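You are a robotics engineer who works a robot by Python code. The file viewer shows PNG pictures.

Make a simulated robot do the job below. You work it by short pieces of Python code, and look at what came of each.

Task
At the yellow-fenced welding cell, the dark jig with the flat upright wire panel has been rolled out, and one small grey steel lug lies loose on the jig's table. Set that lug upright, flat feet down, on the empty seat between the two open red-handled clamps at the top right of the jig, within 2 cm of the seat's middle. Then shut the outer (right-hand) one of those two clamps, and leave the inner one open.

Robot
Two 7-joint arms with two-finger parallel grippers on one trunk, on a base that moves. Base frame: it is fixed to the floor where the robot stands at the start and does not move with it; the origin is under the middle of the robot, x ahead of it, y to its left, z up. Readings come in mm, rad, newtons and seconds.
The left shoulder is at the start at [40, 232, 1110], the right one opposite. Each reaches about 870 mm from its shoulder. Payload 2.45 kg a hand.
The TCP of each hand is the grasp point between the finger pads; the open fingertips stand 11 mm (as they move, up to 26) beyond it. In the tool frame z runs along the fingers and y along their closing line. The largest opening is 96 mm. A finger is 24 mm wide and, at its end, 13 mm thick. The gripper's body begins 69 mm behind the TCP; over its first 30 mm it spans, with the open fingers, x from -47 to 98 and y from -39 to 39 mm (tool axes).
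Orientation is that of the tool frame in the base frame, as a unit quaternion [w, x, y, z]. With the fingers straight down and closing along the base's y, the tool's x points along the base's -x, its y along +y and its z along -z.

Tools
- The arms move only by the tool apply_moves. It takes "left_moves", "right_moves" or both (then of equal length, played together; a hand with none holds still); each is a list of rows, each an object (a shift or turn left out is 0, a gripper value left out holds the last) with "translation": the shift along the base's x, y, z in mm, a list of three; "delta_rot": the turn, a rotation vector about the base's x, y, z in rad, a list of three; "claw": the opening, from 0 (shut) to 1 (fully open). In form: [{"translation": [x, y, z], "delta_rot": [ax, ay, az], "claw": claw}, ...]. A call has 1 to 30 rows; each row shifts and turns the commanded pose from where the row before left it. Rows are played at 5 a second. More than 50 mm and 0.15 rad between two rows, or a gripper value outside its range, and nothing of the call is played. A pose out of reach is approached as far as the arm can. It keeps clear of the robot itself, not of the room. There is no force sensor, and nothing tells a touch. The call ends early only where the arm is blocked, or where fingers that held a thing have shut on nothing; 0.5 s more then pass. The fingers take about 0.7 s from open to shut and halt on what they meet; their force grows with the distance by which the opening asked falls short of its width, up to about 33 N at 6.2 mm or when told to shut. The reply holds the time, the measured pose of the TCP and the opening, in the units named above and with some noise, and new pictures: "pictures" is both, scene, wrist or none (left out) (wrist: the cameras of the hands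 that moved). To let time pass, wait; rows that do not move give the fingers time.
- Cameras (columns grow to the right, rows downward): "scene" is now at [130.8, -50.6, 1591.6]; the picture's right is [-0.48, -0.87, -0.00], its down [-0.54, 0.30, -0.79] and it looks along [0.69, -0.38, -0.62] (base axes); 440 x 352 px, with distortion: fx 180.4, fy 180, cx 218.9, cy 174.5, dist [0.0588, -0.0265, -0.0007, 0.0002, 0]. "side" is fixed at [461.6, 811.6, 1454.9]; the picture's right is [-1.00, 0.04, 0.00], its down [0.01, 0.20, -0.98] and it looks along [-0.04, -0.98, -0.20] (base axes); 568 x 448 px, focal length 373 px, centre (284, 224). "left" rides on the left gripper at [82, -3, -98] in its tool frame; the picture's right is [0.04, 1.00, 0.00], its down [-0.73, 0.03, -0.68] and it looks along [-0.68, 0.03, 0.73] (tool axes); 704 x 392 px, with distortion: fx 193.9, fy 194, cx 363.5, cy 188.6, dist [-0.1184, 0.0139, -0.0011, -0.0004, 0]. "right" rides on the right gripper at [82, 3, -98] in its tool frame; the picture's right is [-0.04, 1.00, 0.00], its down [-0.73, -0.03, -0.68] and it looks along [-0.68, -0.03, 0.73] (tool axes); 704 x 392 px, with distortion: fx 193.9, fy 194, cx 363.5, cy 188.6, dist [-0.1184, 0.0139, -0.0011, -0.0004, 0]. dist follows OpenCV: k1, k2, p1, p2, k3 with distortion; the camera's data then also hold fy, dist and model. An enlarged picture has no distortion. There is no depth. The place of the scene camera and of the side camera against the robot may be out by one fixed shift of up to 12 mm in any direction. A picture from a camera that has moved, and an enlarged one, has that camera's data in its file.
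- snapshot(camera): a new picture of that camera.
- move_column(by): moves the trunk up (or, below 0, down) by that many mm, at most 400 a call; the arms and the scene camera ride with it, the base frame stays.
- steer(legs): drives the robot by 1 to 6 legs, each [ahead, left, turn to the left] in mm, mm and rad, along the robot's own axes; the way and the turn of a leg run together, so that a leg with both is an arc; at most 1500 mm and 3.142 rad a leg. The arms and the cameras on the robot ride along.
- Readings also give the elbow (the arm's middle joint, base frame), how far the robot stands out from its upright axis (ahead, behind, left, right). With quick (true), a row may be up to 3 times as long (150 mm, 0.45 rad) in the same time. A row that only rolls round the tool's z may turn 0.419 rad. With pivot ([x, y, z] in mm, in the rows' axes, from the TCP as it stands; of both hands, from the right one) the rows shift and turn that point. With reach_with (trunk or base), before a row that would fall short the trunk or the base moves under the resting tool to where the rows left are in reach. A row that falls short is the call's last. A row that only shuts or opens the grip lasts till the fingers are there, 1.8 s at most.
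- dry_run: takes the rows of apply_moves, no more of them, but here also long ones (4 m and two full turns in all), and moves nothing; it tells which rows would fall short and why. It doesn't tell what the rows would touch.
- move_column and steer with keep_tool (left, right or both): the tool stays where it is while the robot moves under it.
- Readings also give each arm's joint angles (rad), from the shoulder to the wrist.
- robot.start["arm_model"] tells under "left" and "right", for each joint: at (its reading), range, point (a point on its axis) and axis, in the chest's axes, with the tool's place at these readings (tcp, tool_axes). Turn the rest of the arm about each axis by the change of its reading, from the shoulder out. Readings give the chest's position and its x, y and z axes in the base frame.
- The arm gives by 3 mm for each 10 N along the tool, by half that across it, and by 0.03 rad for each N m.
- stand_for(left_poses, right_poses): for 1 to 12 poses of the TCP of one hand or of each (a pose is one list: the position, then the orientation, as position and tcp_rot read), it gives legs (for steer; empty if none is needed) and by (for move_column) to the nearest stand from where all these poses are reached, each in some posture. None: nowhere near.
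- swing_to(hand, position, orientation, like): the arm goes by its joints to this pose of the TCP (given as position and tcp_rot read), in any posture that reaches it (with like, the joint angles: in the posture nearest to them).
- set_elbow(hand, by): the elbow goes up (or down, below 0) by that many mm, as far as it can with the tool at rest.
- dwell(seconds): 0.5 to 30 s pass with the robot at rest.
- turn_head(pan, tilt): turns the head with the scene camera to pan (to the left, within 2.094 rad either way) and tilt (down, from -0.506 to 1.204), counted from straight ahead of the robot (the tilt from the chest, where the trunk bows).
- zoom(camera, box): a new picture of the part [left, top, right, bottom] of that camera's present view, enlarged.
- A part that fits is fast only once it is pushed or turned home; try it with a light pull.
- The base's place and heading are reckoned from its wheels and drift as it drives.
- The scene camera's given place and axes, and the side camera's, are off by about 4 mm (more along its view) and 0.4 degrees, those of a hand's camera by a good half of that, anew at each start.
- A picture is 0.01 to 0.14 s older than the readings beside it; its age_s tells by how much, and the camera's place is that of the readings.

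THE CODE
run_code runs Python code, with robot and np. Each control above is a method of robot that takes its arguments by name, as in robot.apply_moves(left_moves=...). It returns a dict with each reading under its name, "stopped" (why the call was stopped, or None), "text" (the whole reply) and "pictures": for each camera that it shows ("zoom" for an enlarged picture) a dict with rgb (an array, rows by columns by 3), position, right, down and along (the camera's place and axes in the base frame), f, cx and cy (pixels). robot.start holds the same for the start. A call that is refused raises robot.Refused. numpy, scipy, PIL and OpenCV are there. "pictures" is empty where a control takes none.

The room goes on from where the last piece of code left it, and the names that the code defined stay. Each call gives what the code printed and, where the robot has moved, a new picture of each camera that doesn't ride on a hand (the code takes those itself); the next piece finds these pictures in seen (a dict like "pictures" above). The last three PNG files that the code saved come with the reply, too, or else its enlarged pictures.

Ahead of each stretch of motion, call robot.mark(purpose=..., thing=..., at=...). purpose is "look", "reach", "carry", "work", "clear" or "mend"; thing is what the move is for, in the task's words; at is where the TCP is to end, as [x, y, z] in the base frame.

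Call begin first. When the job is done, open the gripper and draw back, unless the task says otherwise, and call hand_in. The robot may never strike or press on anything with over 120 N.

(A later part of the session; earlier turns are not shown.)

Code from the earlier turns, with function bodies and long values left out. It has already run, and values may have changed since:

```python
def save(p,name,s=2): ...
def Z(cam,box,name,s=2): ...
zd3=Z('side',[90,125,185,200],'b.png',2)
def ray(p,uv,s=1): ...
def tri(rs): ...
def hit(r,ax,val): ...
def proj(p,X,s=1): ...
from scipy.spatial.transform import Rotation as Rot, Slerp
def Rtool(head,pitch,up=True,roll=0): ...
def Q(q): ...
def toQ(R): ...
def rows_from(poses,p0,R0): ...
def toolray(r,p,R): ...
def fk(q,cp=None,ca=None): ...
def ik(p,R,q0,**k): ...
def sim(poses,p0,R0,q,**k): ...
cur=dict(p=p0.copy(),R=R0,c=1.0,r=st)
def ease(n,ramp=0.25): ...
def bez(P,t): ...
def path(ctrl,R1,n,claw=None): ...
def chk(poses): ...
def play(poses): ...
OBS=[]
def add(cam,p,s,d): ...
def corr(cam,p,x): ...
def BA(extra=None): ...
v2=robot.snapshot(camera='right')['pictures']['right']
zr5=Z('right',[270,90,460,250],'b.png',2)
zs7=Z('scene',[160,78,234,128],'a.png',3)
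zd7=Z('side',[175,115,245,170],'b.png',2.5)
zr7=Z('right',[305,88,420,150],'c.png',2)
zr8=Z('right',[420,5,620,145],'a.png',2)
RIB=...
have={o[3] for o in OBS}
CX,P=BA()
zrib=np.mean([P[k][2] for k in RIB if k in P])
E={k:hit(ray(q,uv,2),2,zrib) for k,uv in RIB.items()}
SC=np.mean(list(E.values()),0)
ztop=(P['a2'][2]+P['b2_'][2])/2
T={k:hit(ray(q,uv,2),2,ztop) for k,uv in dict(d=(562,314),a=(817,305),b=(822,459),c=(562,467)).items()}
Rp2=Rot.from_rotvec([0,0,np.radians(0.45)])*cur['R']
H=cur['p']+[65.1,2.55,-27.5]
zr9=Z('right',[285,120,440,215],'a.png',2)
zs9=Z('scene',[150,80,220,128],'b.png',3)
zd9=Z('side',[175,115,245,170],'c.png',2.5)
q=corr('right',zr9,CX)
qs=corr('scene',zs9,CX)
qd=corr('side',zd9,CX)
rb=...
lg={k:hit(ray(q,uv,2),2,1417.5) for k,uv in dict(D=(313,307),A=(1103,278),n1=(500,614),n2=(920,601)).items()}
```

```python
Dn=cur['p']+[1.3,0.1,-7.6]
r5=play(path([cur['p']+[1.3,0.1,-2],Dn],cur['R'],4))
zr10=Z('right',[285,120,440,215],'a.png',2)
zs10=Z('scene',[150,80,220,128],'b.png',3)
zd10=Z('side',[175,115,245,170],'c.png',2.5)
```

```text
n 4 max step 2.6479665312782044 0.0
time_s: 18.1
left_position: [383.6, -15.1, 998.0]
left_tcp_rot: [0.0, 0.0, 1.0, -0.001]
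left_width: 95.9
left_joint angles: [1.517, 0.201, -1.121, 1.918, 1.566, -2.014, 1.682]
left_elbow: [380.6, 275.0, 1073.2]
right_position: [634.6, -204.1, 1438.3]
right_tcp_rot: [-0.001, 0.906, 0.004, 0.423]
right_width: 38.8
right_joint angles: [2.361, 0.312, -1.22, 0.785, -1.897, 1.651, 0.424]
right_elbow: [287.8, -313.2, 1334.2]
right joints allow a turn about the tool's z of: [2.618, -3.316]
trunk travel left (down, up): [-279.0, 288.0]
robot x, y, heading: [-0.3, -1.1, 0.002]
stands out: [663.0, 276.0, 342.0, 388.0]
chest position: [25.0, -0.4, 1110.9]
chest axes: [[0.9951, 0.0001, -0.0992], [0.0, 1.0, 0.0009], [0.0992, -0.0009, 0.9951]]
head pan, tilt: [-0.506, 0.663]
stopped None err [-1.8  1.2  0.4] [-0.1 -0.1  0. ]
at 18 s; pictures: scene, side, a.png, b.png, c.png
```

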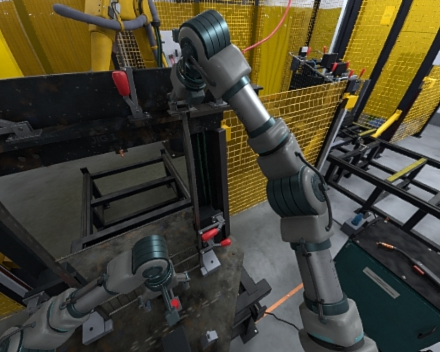

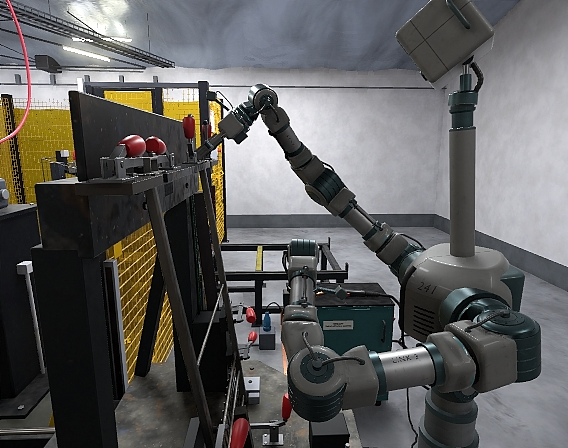

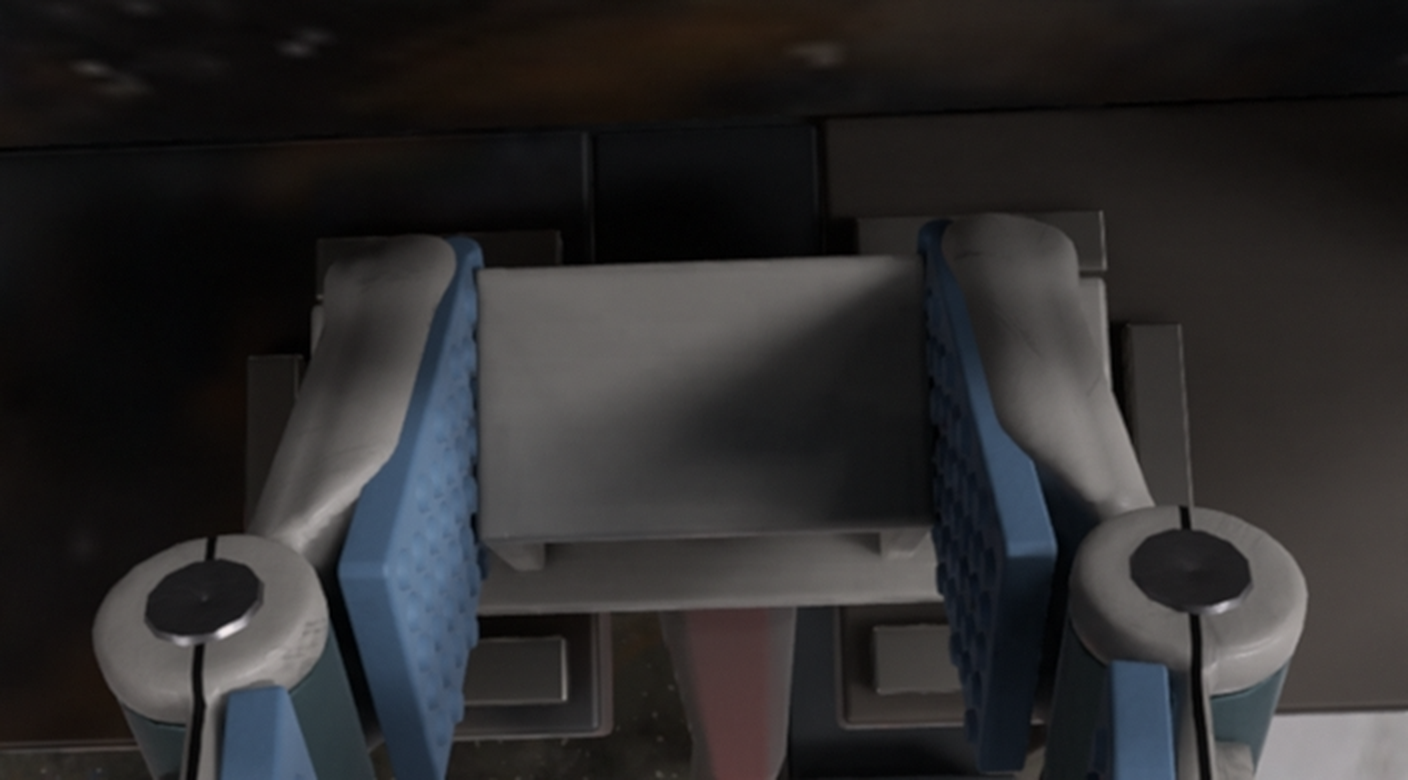

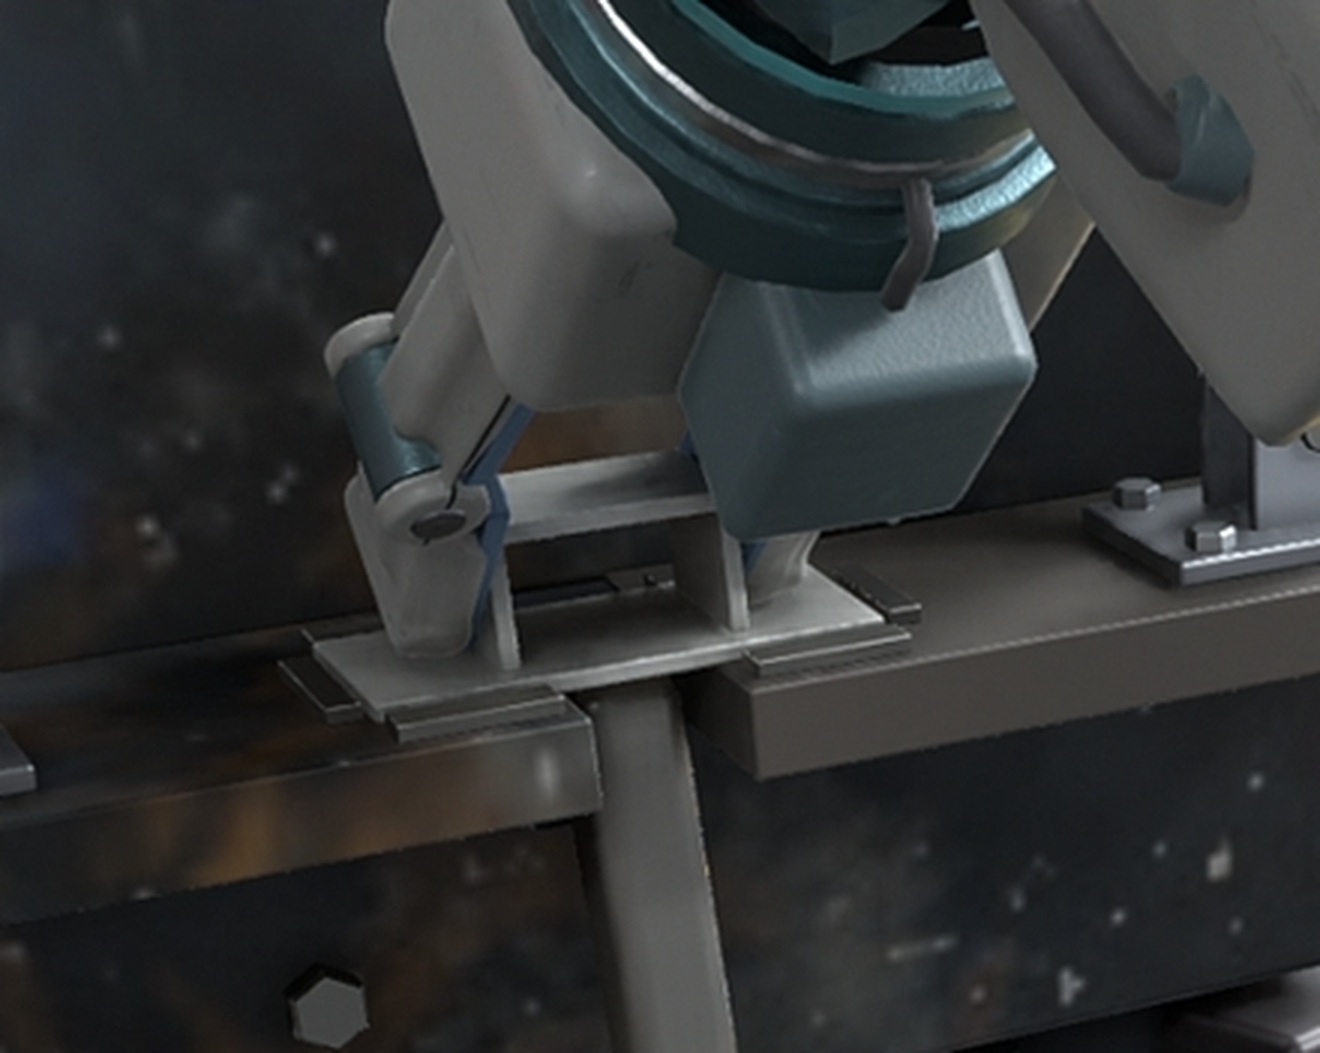

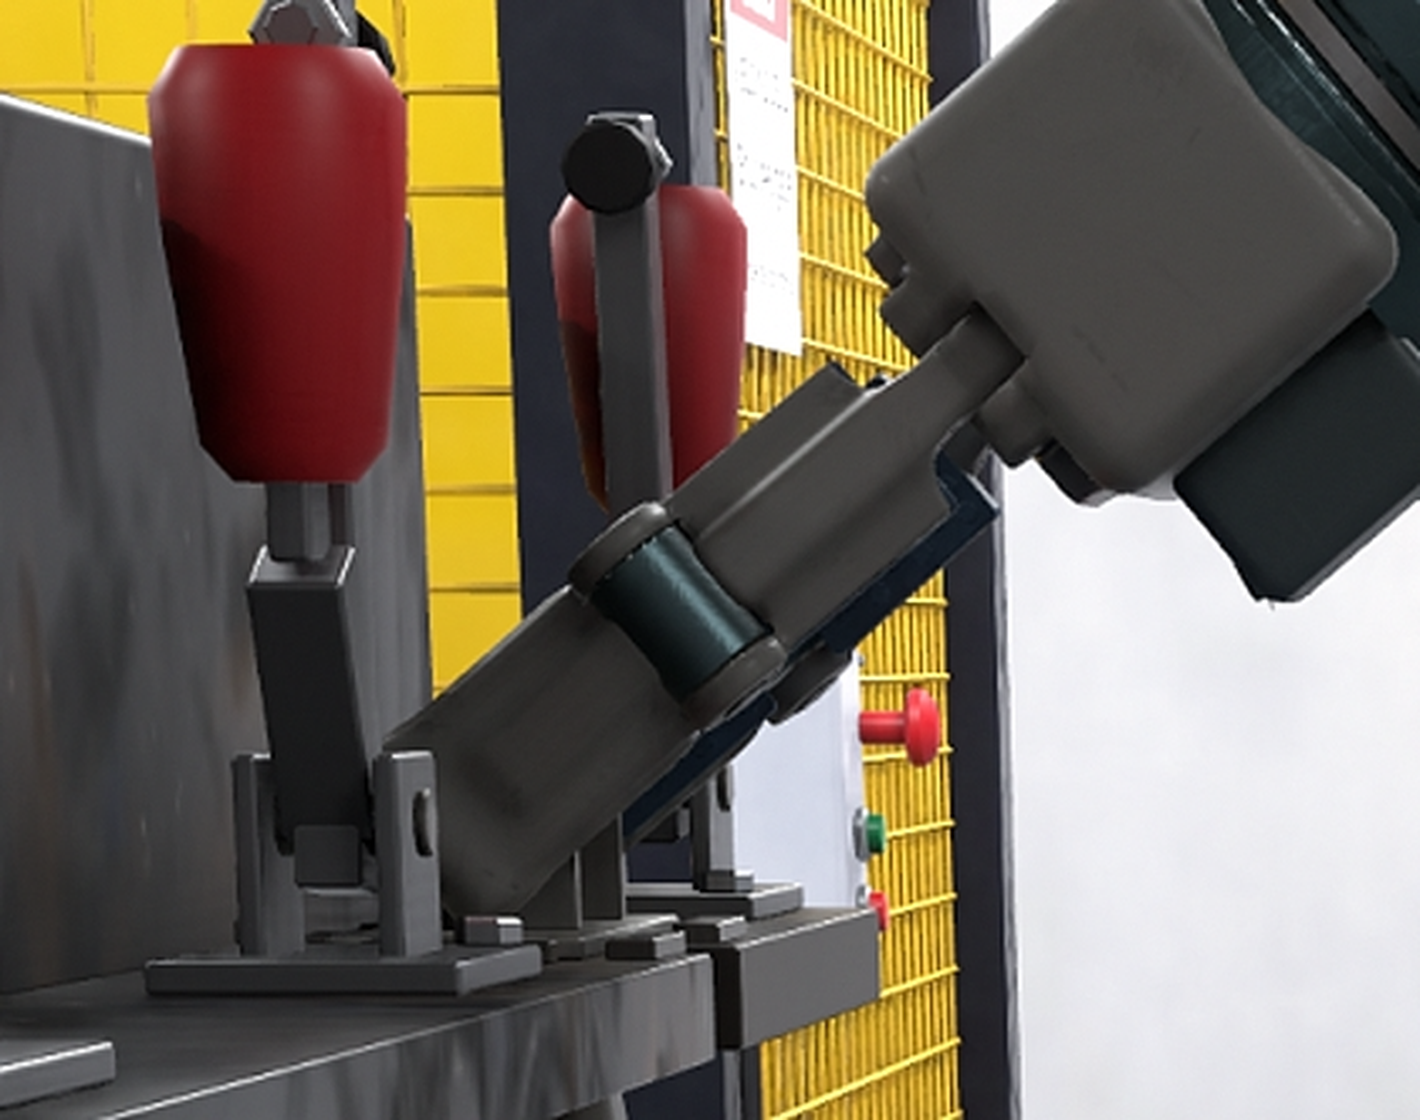

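```python
ztp=cur['R'].apply([0,0,1])
Bk=cur['p']-55*ztp
robot.mark(purpose='clear',thing='small grey steel lug',at=Bk.tolist())
ps=[(cur['p'].copy(),cur['R'],54/96)]+path([Bk],cur['R'],5)
r6=play(ps)
zr11=Z('right',[285,90,440,185],'a.png',2)
zs11=Z('scene',[150,80,220,128],'b.png',3)
zd11=Z('side',[175,115,245,170],'c.png',2.5)
```

```text
n 6 max step 13.414634146341493 0.0
time_s: 20.0
left_position: [383.8, -15.2, 997.8]
left_tcp_rot: [0.0, 0.0, 1.0, -0.001]
left_width: 95.9
left_joint angles: [1.517, 0.201, -1.122, 1.918, 1.566, -2.014, 1.682]
left_elbow: [380.6, 275.0, 1073.2]
right_position: [594.1, -206.4, 1472.9]
right_tcp_rot: [-0.002, 0.907, 0.003, 0.421]
right_width: 53.4
right_joint angles: [2.443, 0.311, -1.204, 0.782, -1.874, 1.735, 0.422]
right_elbow: [269.4, -314.8, 1350.2]
right joints allow a turn about the tool's z of: [2.618, -3.316]
trunk travel left (down, up): [-279.0, 288.0]
robot x, y, heading: [-0.3, -1.1, 0.002]
stands out: [620.0, 276.0, 342.0, 388.0]
chest position: [25.0, -0.5, 1110.8]
chest axes: [[0.9951, 0.0001, -0.0993], [0.0, 1.0, 0.001], [0.0993, -0.001, 0.9951]]
head pan, tilt: [-0.506, 0.663]
stopped None err [-0.2 -0.7 -0.4] [ 0.1  0.2 -0. ]
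at 20 s; pictures: scene, side, a.png, b.png, c.png
```

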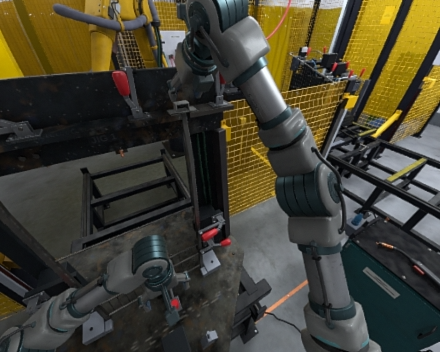

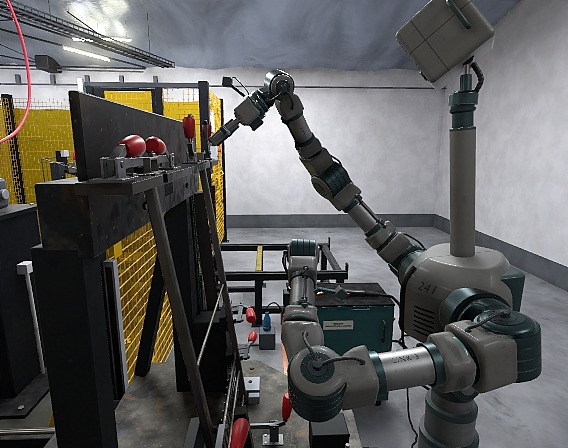

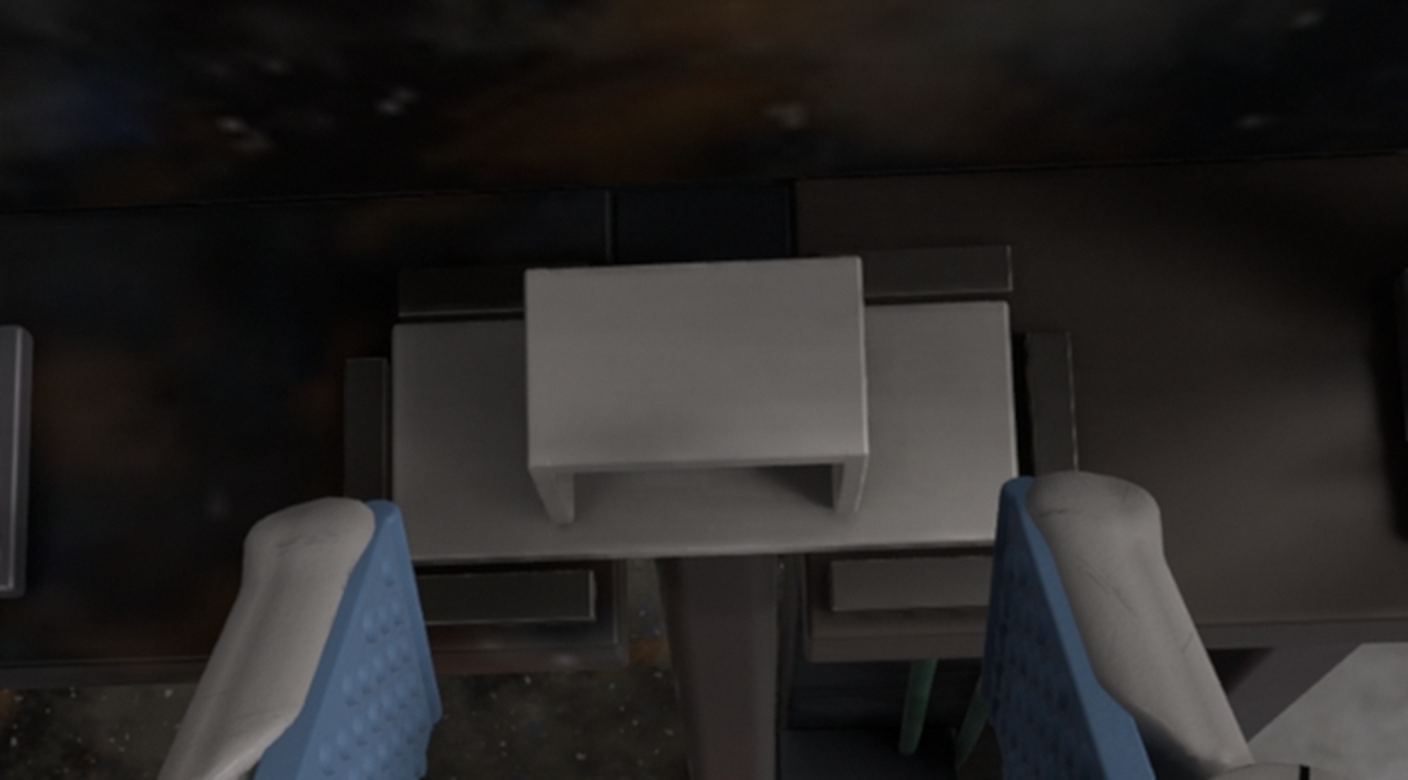

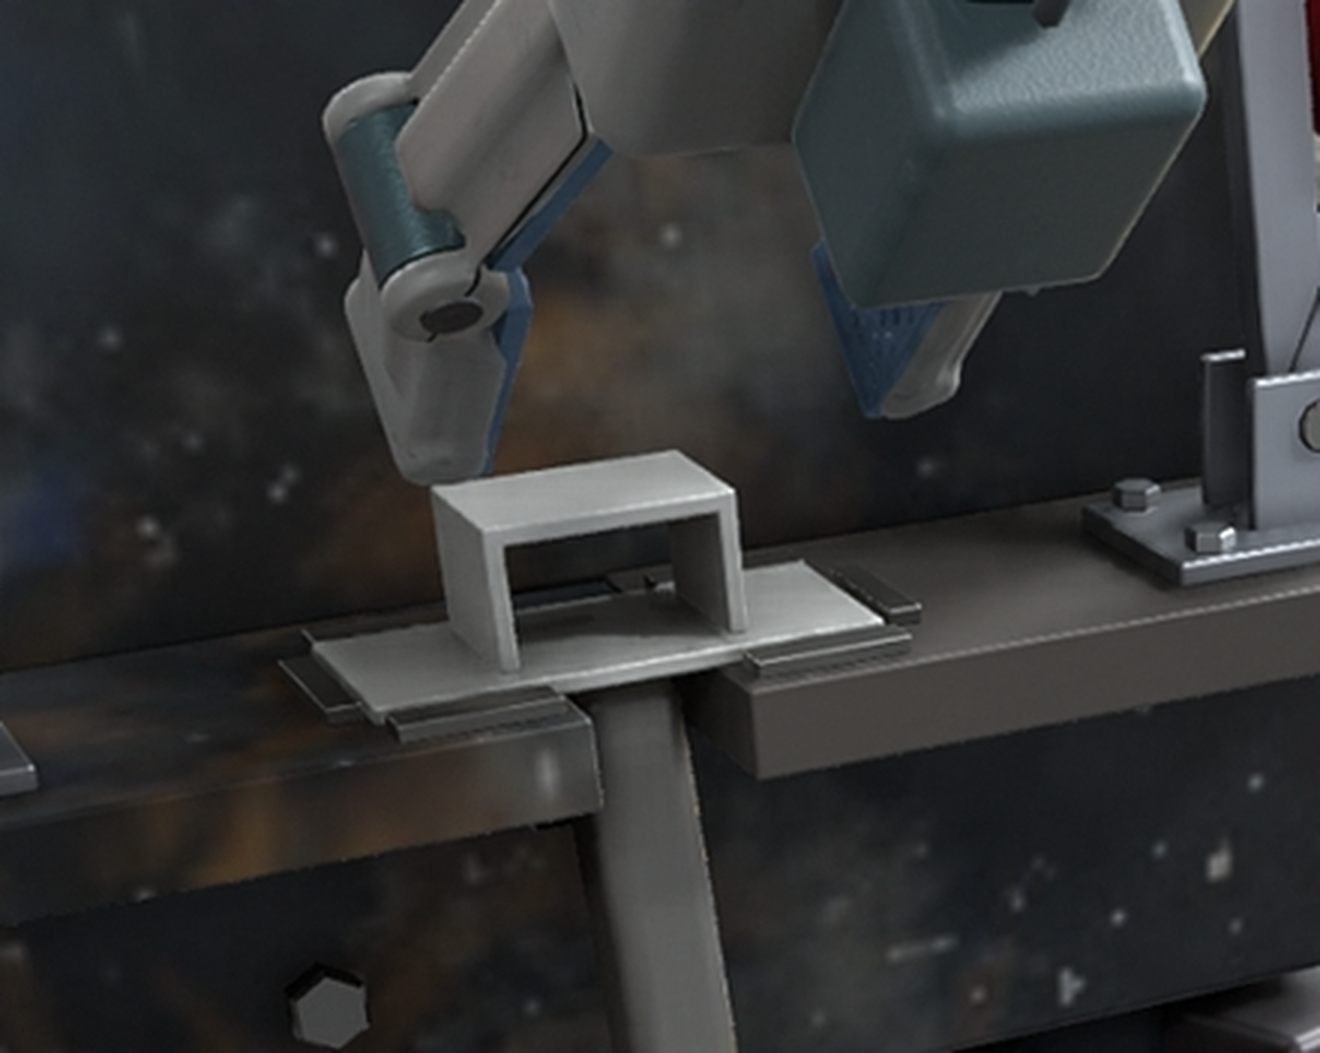

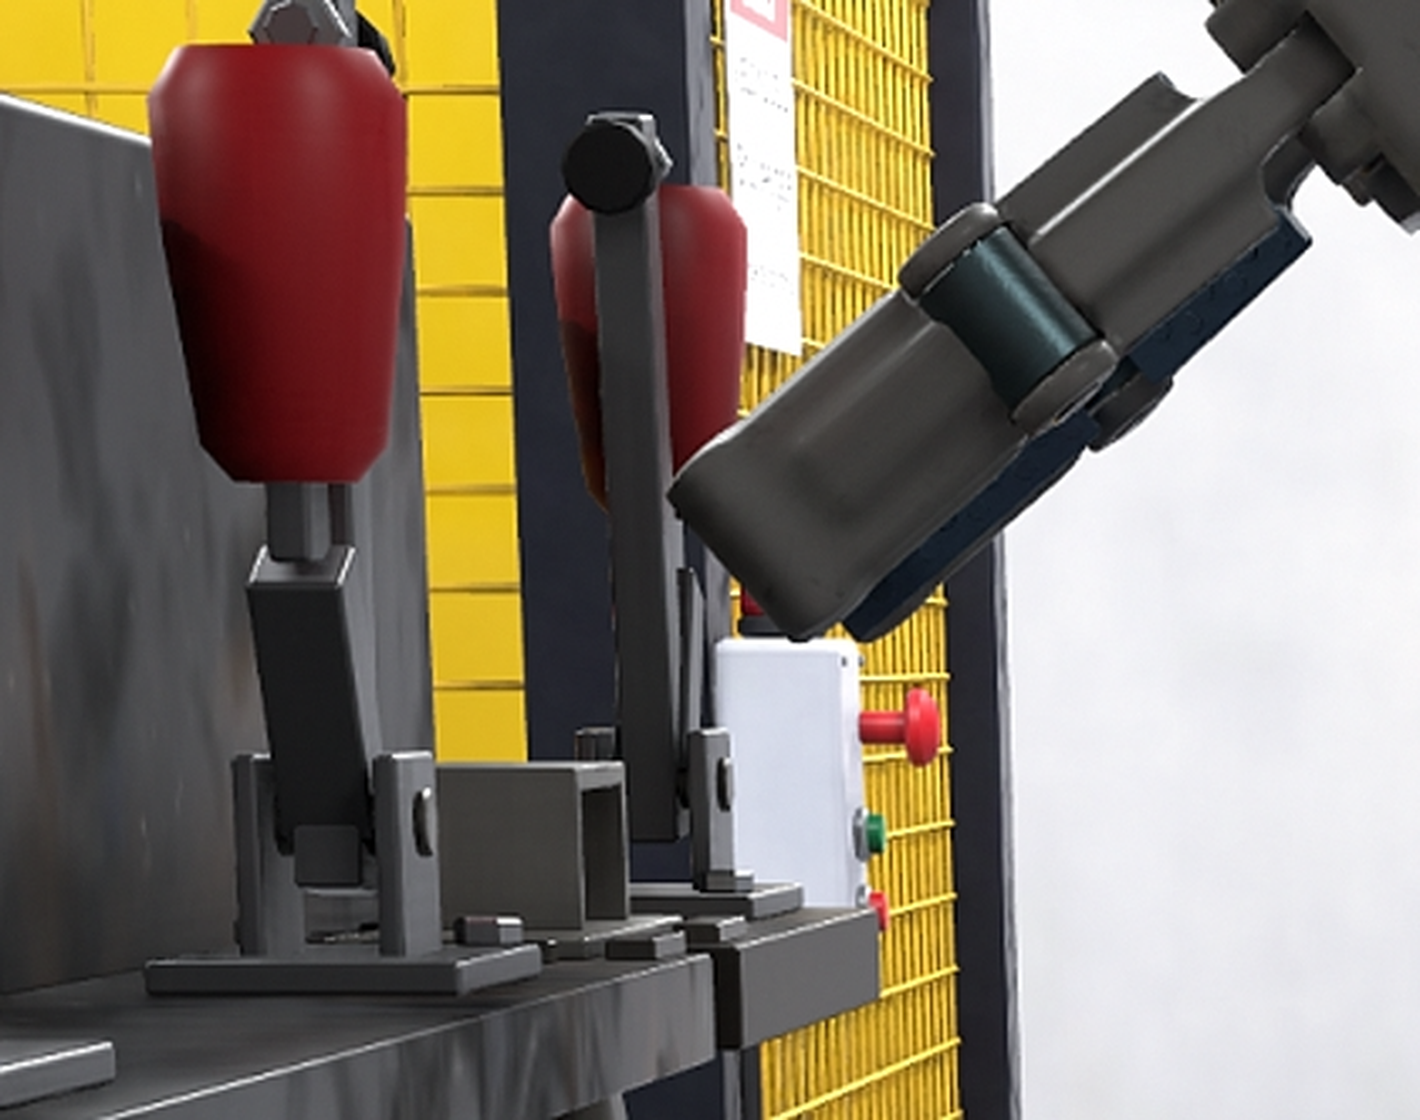

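```python
Rc=Rtool(0,15)
A0=np.array([641,-380,1496.])
ps=path([[565,-280,1490],[555,-395,1500],A0],Rc,13,claw=0.0)
mn=1e9
for p_,R_,c in ps:
    d=min(np.linalg.norm((p_+R_.apply([x,y*(13+48*c),z]))[:2]-[646.7,-341])-14 for x in(-12,12) for y in(-1,0,1) for z in (-20,-10,0,10,26));mn=min(mn,d)
print('min clearance',mn)
d=robot.dry_run(right_moves=chk(ps));print(d['text'])
if mn>8 and 'every row' in d['text']:
    robot.mark(purpose='reach',thing='red handle of the outer clamp',at=A0.tolist())
    r7=play(ps)
    zr12=Z('right',[200,70,480,250],'a.png',2)
    zs12=Z('scene',[160,45,270,130],'b.png',3)
    zd12=Z('side',[175,105,255,170],'c.png',2.5)
```

```text
min clearance 12.014002811751467
n 13 max step 24.35101831975622 0.040902842734141444
every row is in reach
n 13 max step 24.35101831975622 0.040902842734141444
time_s: 23.0
left_position: [383.7, -15.2, 997.9]
left_tcp_rot: [0.0, 0.0, 1.0, -0.001]
left_width: 95.9
left_joint angles: [1.515, 0.204, -1.121, 1.922, 1.566, -2.014, 1.682]
left_elbow: [381.2, 274.4, 1071.7]
right_position: [641.0, -378.6, 1494.0]
right_tcp_rot: [-0.001, 0.795, -0.001, 0.607]
right_width: 0.0
right_joint angles: [2.309, 0.675, -1.131, 0.983, -1.993, 1.29, 0.257]
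right_elbow: [261.9, -425.6, 1294.1]
right joints allow a turn about the tool's z of: [2.793, -3.316]
trunk travel left (down, up): [-279.0, 288.0]
robot x, y, heading: [-0.3, -1.1, 0.002]
stands out: [668.0, 276.0, 342.0, 503.0]
chest position: [25.1, -1.6, 1110.1]
chest axes: [[0.9951, 0.0001, -0.0992], [0.0001, 1.0, 0.002], [0.0992, -0.002, 0.9951]]
head pan, tilt: [-0.506, 0.663]
stopped None err [ 0.   1.4 -2. ] [ 0.2  0.3 -0. ]
at 23 s; pictures: scene, side, a.png, b.png, c.png
```

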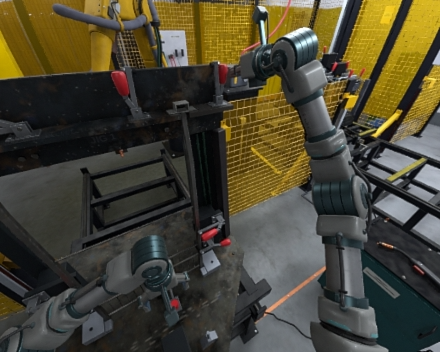

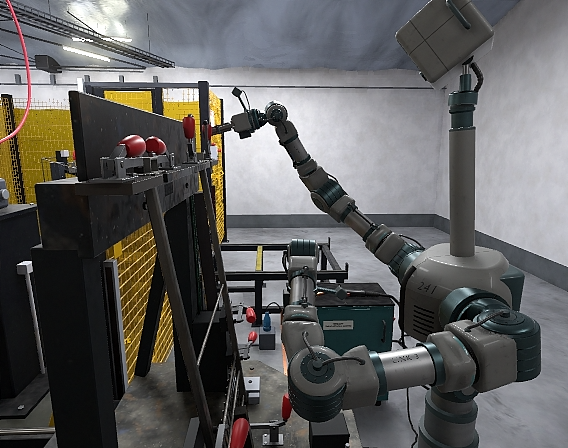

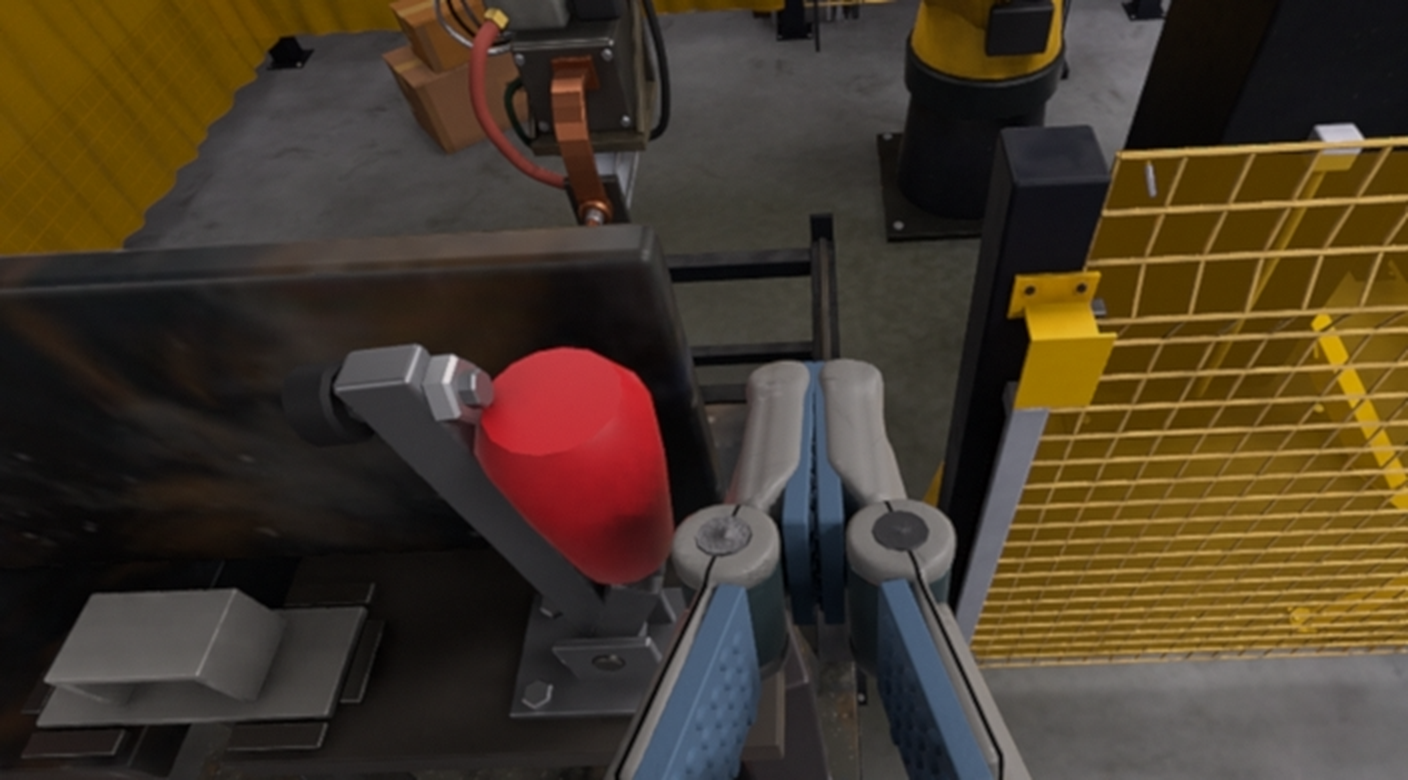

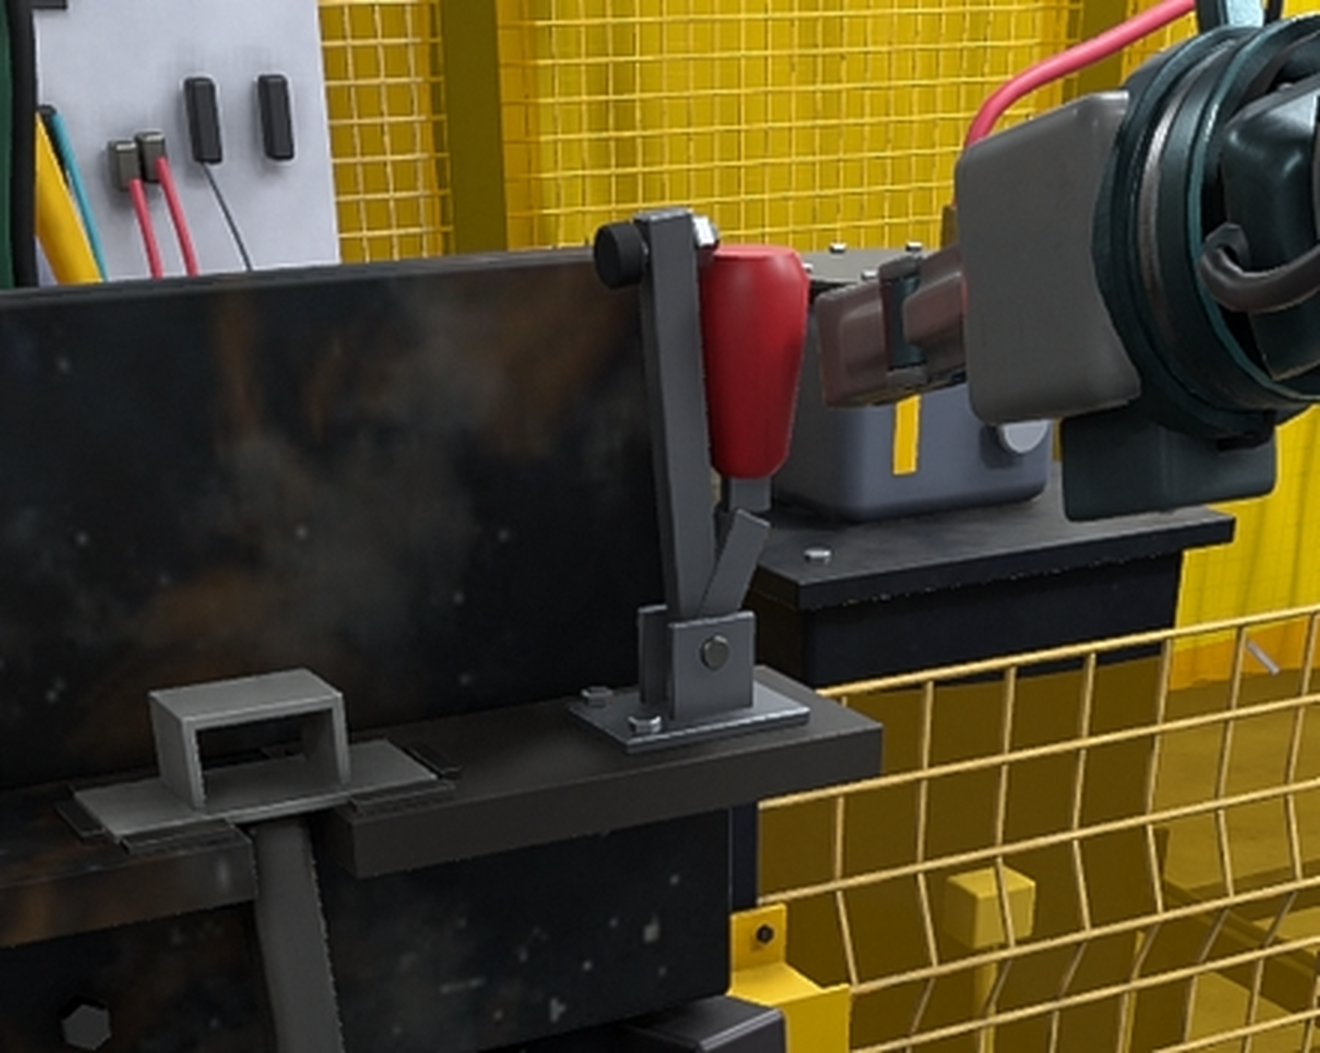

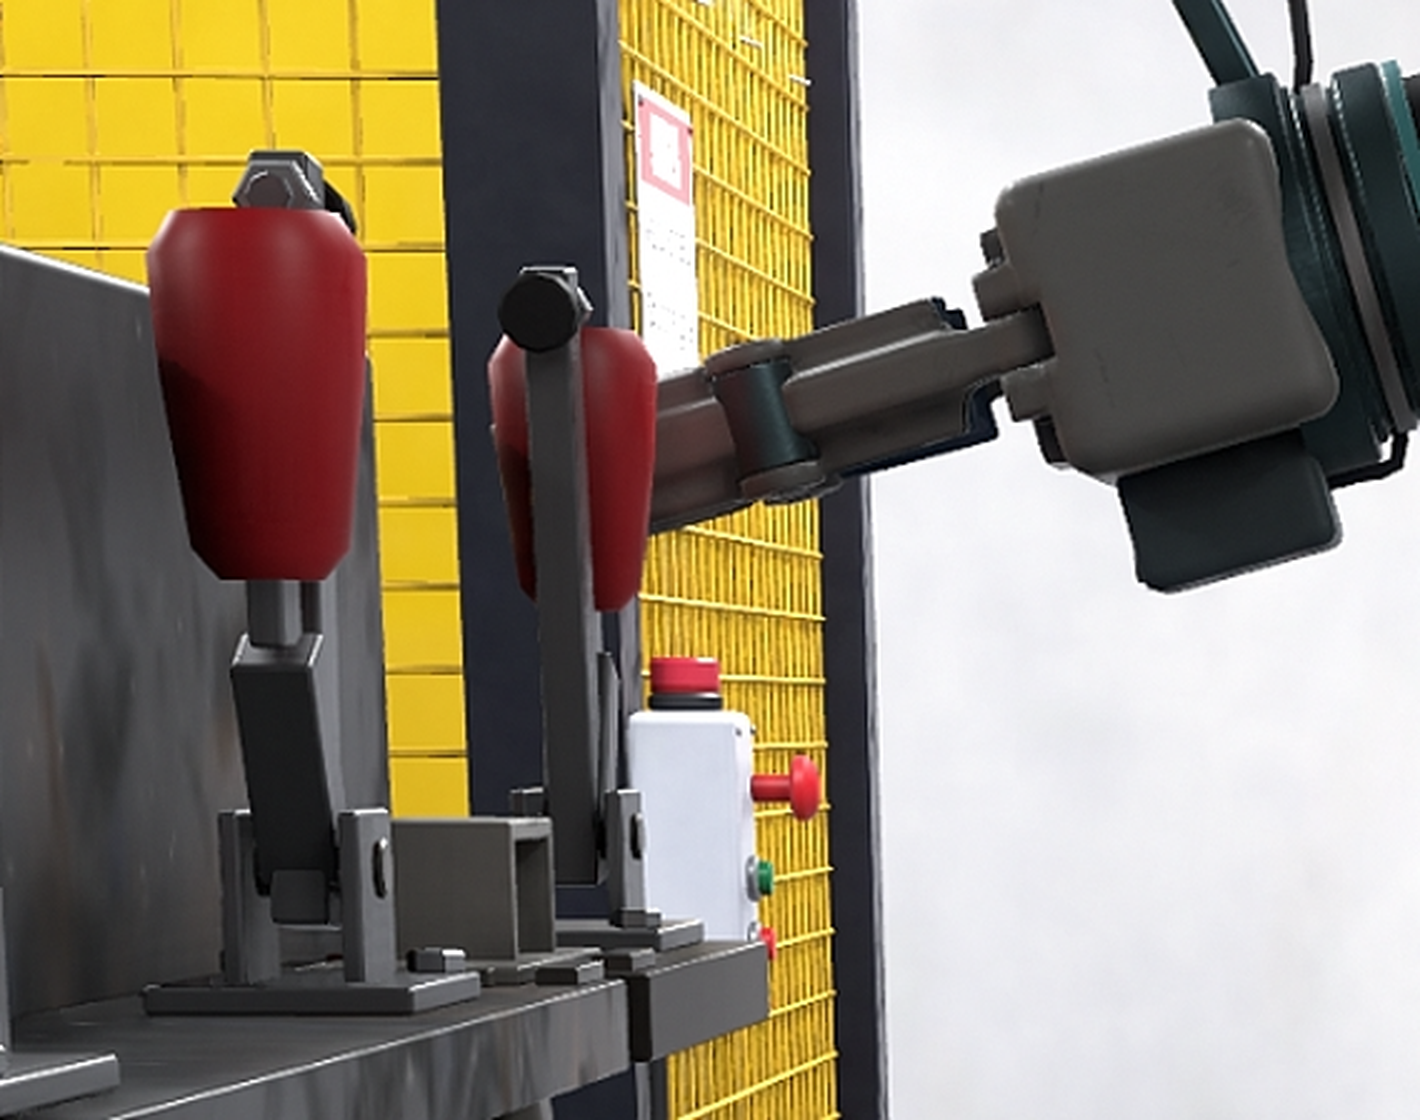

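```python
PV=np.array([-325.5,1426.6])
def arc(th,u=66):
    t=np.radians(th);v=34.4+5.5*abs(np.sin(t))+6.5*abs(np.cos(t))+6
    yz=PV+u*np.array([np.cos(t),np.sin(t)])+v*np.array([-np.sin(t),np.cos(t)])
    return np.array([641,yz[0],yz[1]+1.5])
pts=np.array([cur['p']]+[arc(t) for t in np.linspace(86,0,87)])
sl=np.r_[0,np.cumsum(np.linalg.norm(np.diff(pts,axis=0),axis=1))]
ps=[(np.array([np.interp(s*sl[-1],sl,pts[:,i]) for i in range(3)]),Rc,None) for s in ease(18)]
print(ps[-1][0])
robot.mark(purpose='work',thing='outer red-handled clamp',at=ps[-1][0].tolist())
r8=play(ps)
zr13=Z('right',[240,110,480,280],'a.png',2)
zs13=Z('scene',[155,65,240,125],'b.png',3)
zd13=Z('side',[175,115,245,170],'c.png',2.5)
```

```text
[ 641.  -259.5 1475. ]
n 18 max step 9.151877166592564 1.110367010889307e-16
time_s: 27.0
left_position: [383.3, -15.5, 997.9]
left_tcp_rot: [0.0, 0.001, 1.0, -0.001]
left_width: 95.9
left_joint angles: [1.515, 0.202, -1.121, 1.92, 1.566, -2.012, 1.681]
left_elbow: [381.2, 274.4, 1071.7]
right_position: [637.8, -261.4, 1476.6]
right_tcp_rot: [-0.001, 0.792, -0.004, 0.611]
right_width: 0.0
right_joint angles: [2.276, 0.59, -1.175, 1.211, -2.101, 1.342, 0.571]
right_elbow: [281.2, -401.3, 1293.1]
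right joints allow a turn about the tool's z of: [2.793, -3.665]
trunk travel left (down, up): [-279.0, 288.0]
robot x, y, heading: [-0.2, -1.1, 0.002]
stands out: [665.0, 276.0, 342.0, 480.0]
chest position: [24.7, -2.2, 1111.3]
chest axes: [[0.9951, 0.0001, -0.0985], [0.0, 1.0, 0.0017], [0.0985, -0.0017, 0.9951]]
head pan, tilt: [-0.506, 0.663]
stopped None err [-3.2 -1.9  1.6] [ 0.4 -0.3 -0.3]
at 27 s; pictures: scene, side, a.png, b.png, c.png
```

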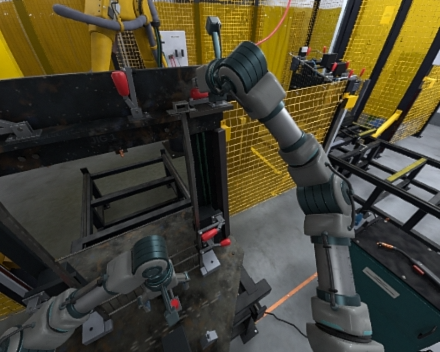

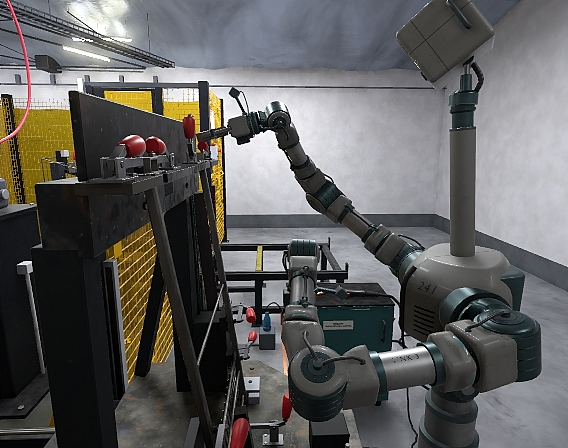

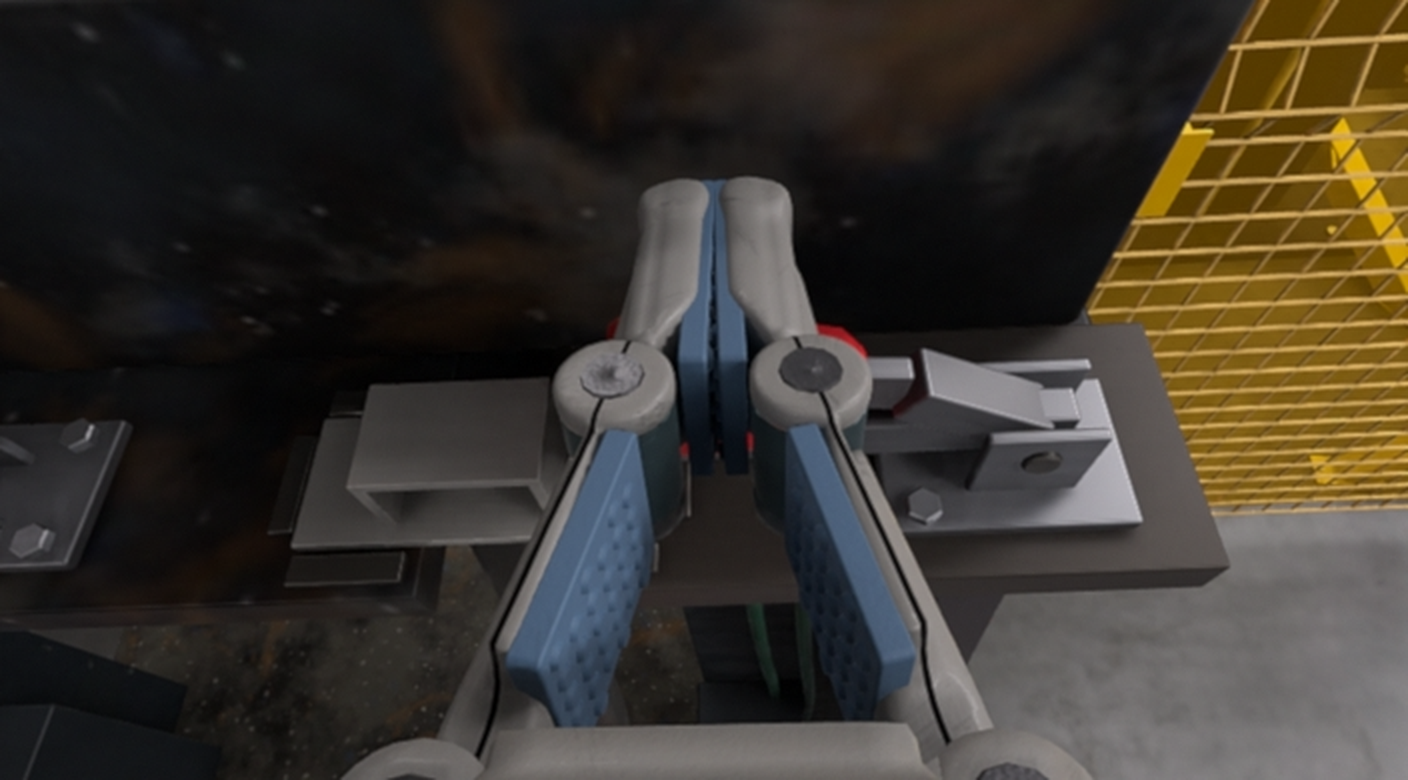

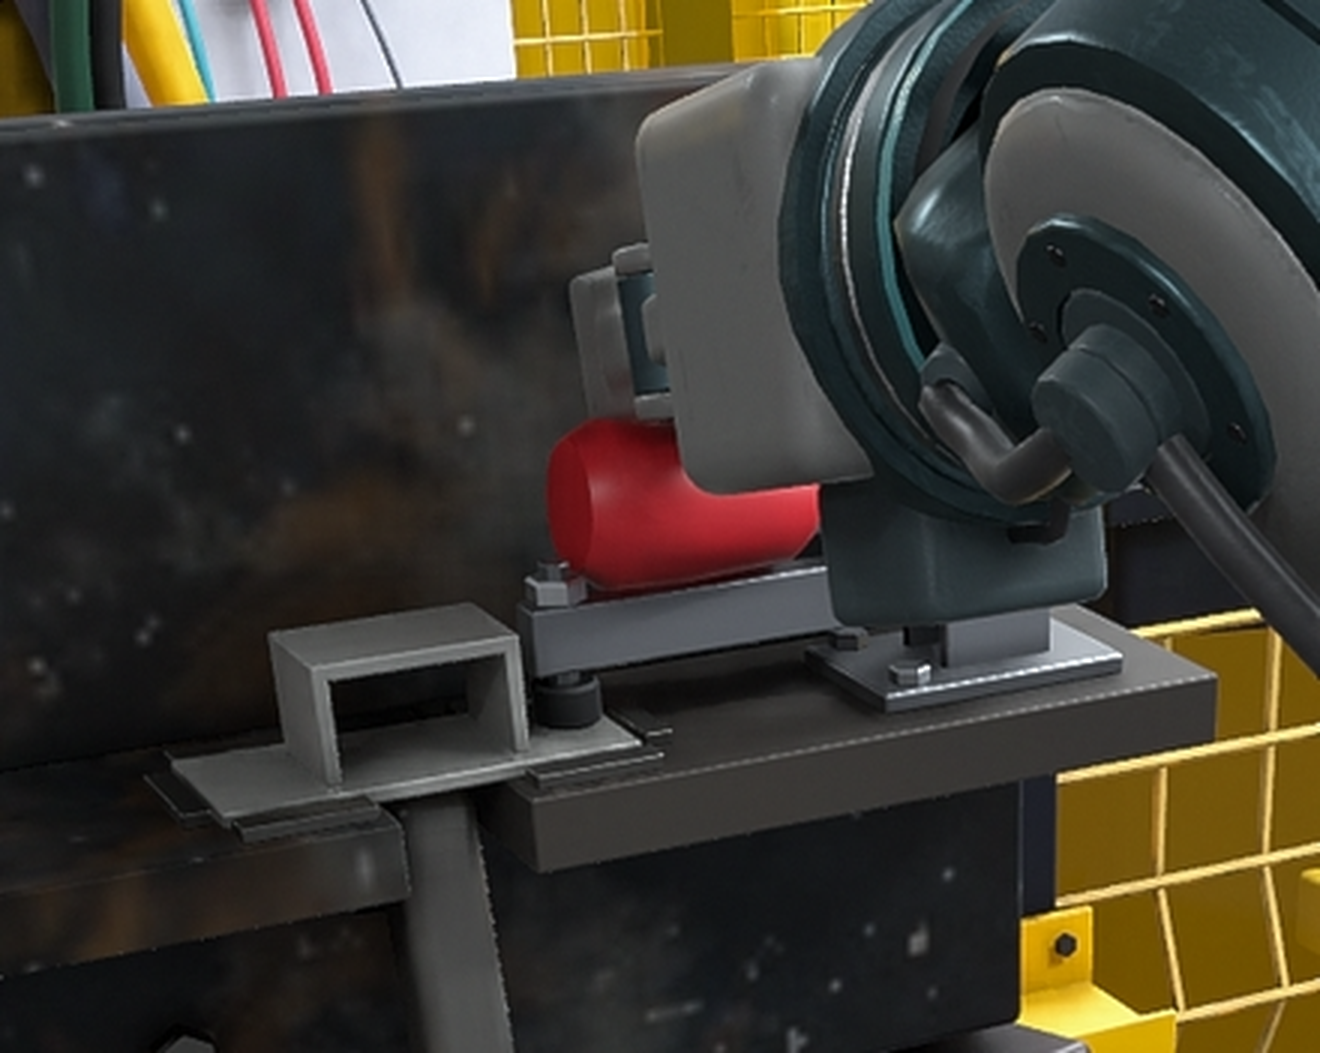

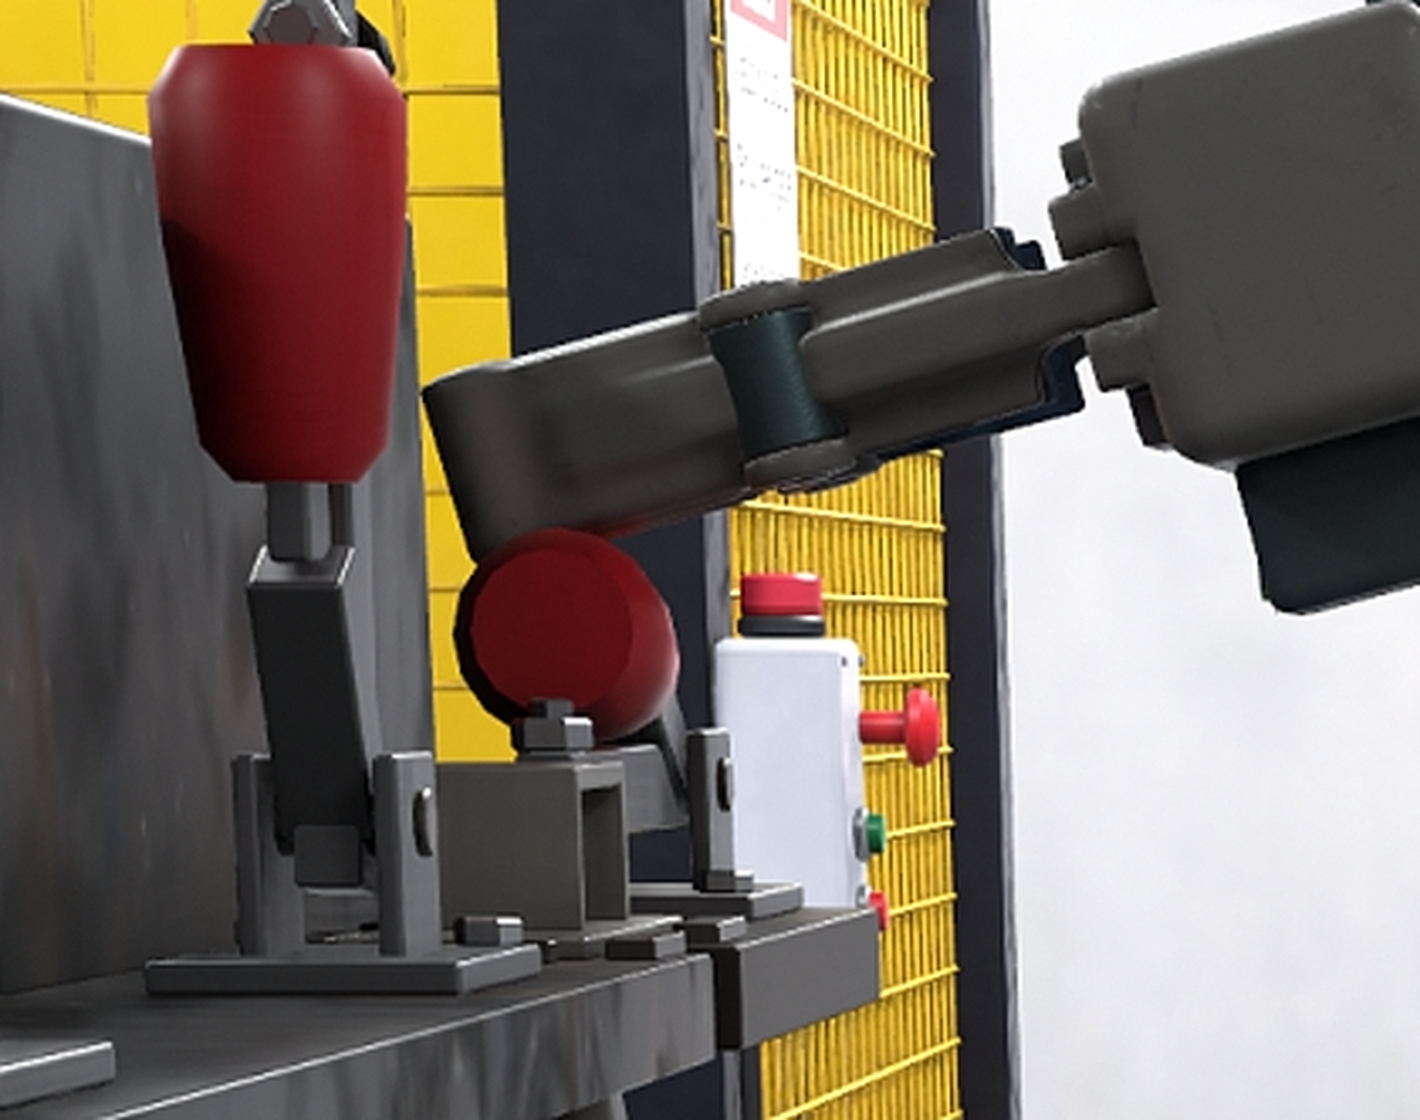

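```python
q=corr('side',zd13,CX);q3=corr('side',zd3,CX)
print('mine: bolt top',hit(ray(q,(551,701),2.5),1,-238),'lug top',hit(ray(q,(623,762),2.5),1,-226),'handle end',hit(ray(q,(551,627),2.5),1,-242))
print('ref: bolt top',hit(ray(q3,(738,318),2),0,645),'lug top',hit(ray(q3,(808,385),2),0,633.2),'handle end',hit(ray(q3,(742,241),2),0,645))
zs14=Z('scene',[175,92,205,116],'a.png',3)
```

```text
mine: bolt top [ 646.2 -238.  1439. ] lug top [ 634.9 -226.  1431.1] handle end [ 646.5 -242.  1448.8]
ref: bolt top [ 645.   216.4 1439.6] lug top [ 633.2  228.  1431.4] handle end [ 645.   212.6 1449.4]
at 27 s; pictures: a.png
```

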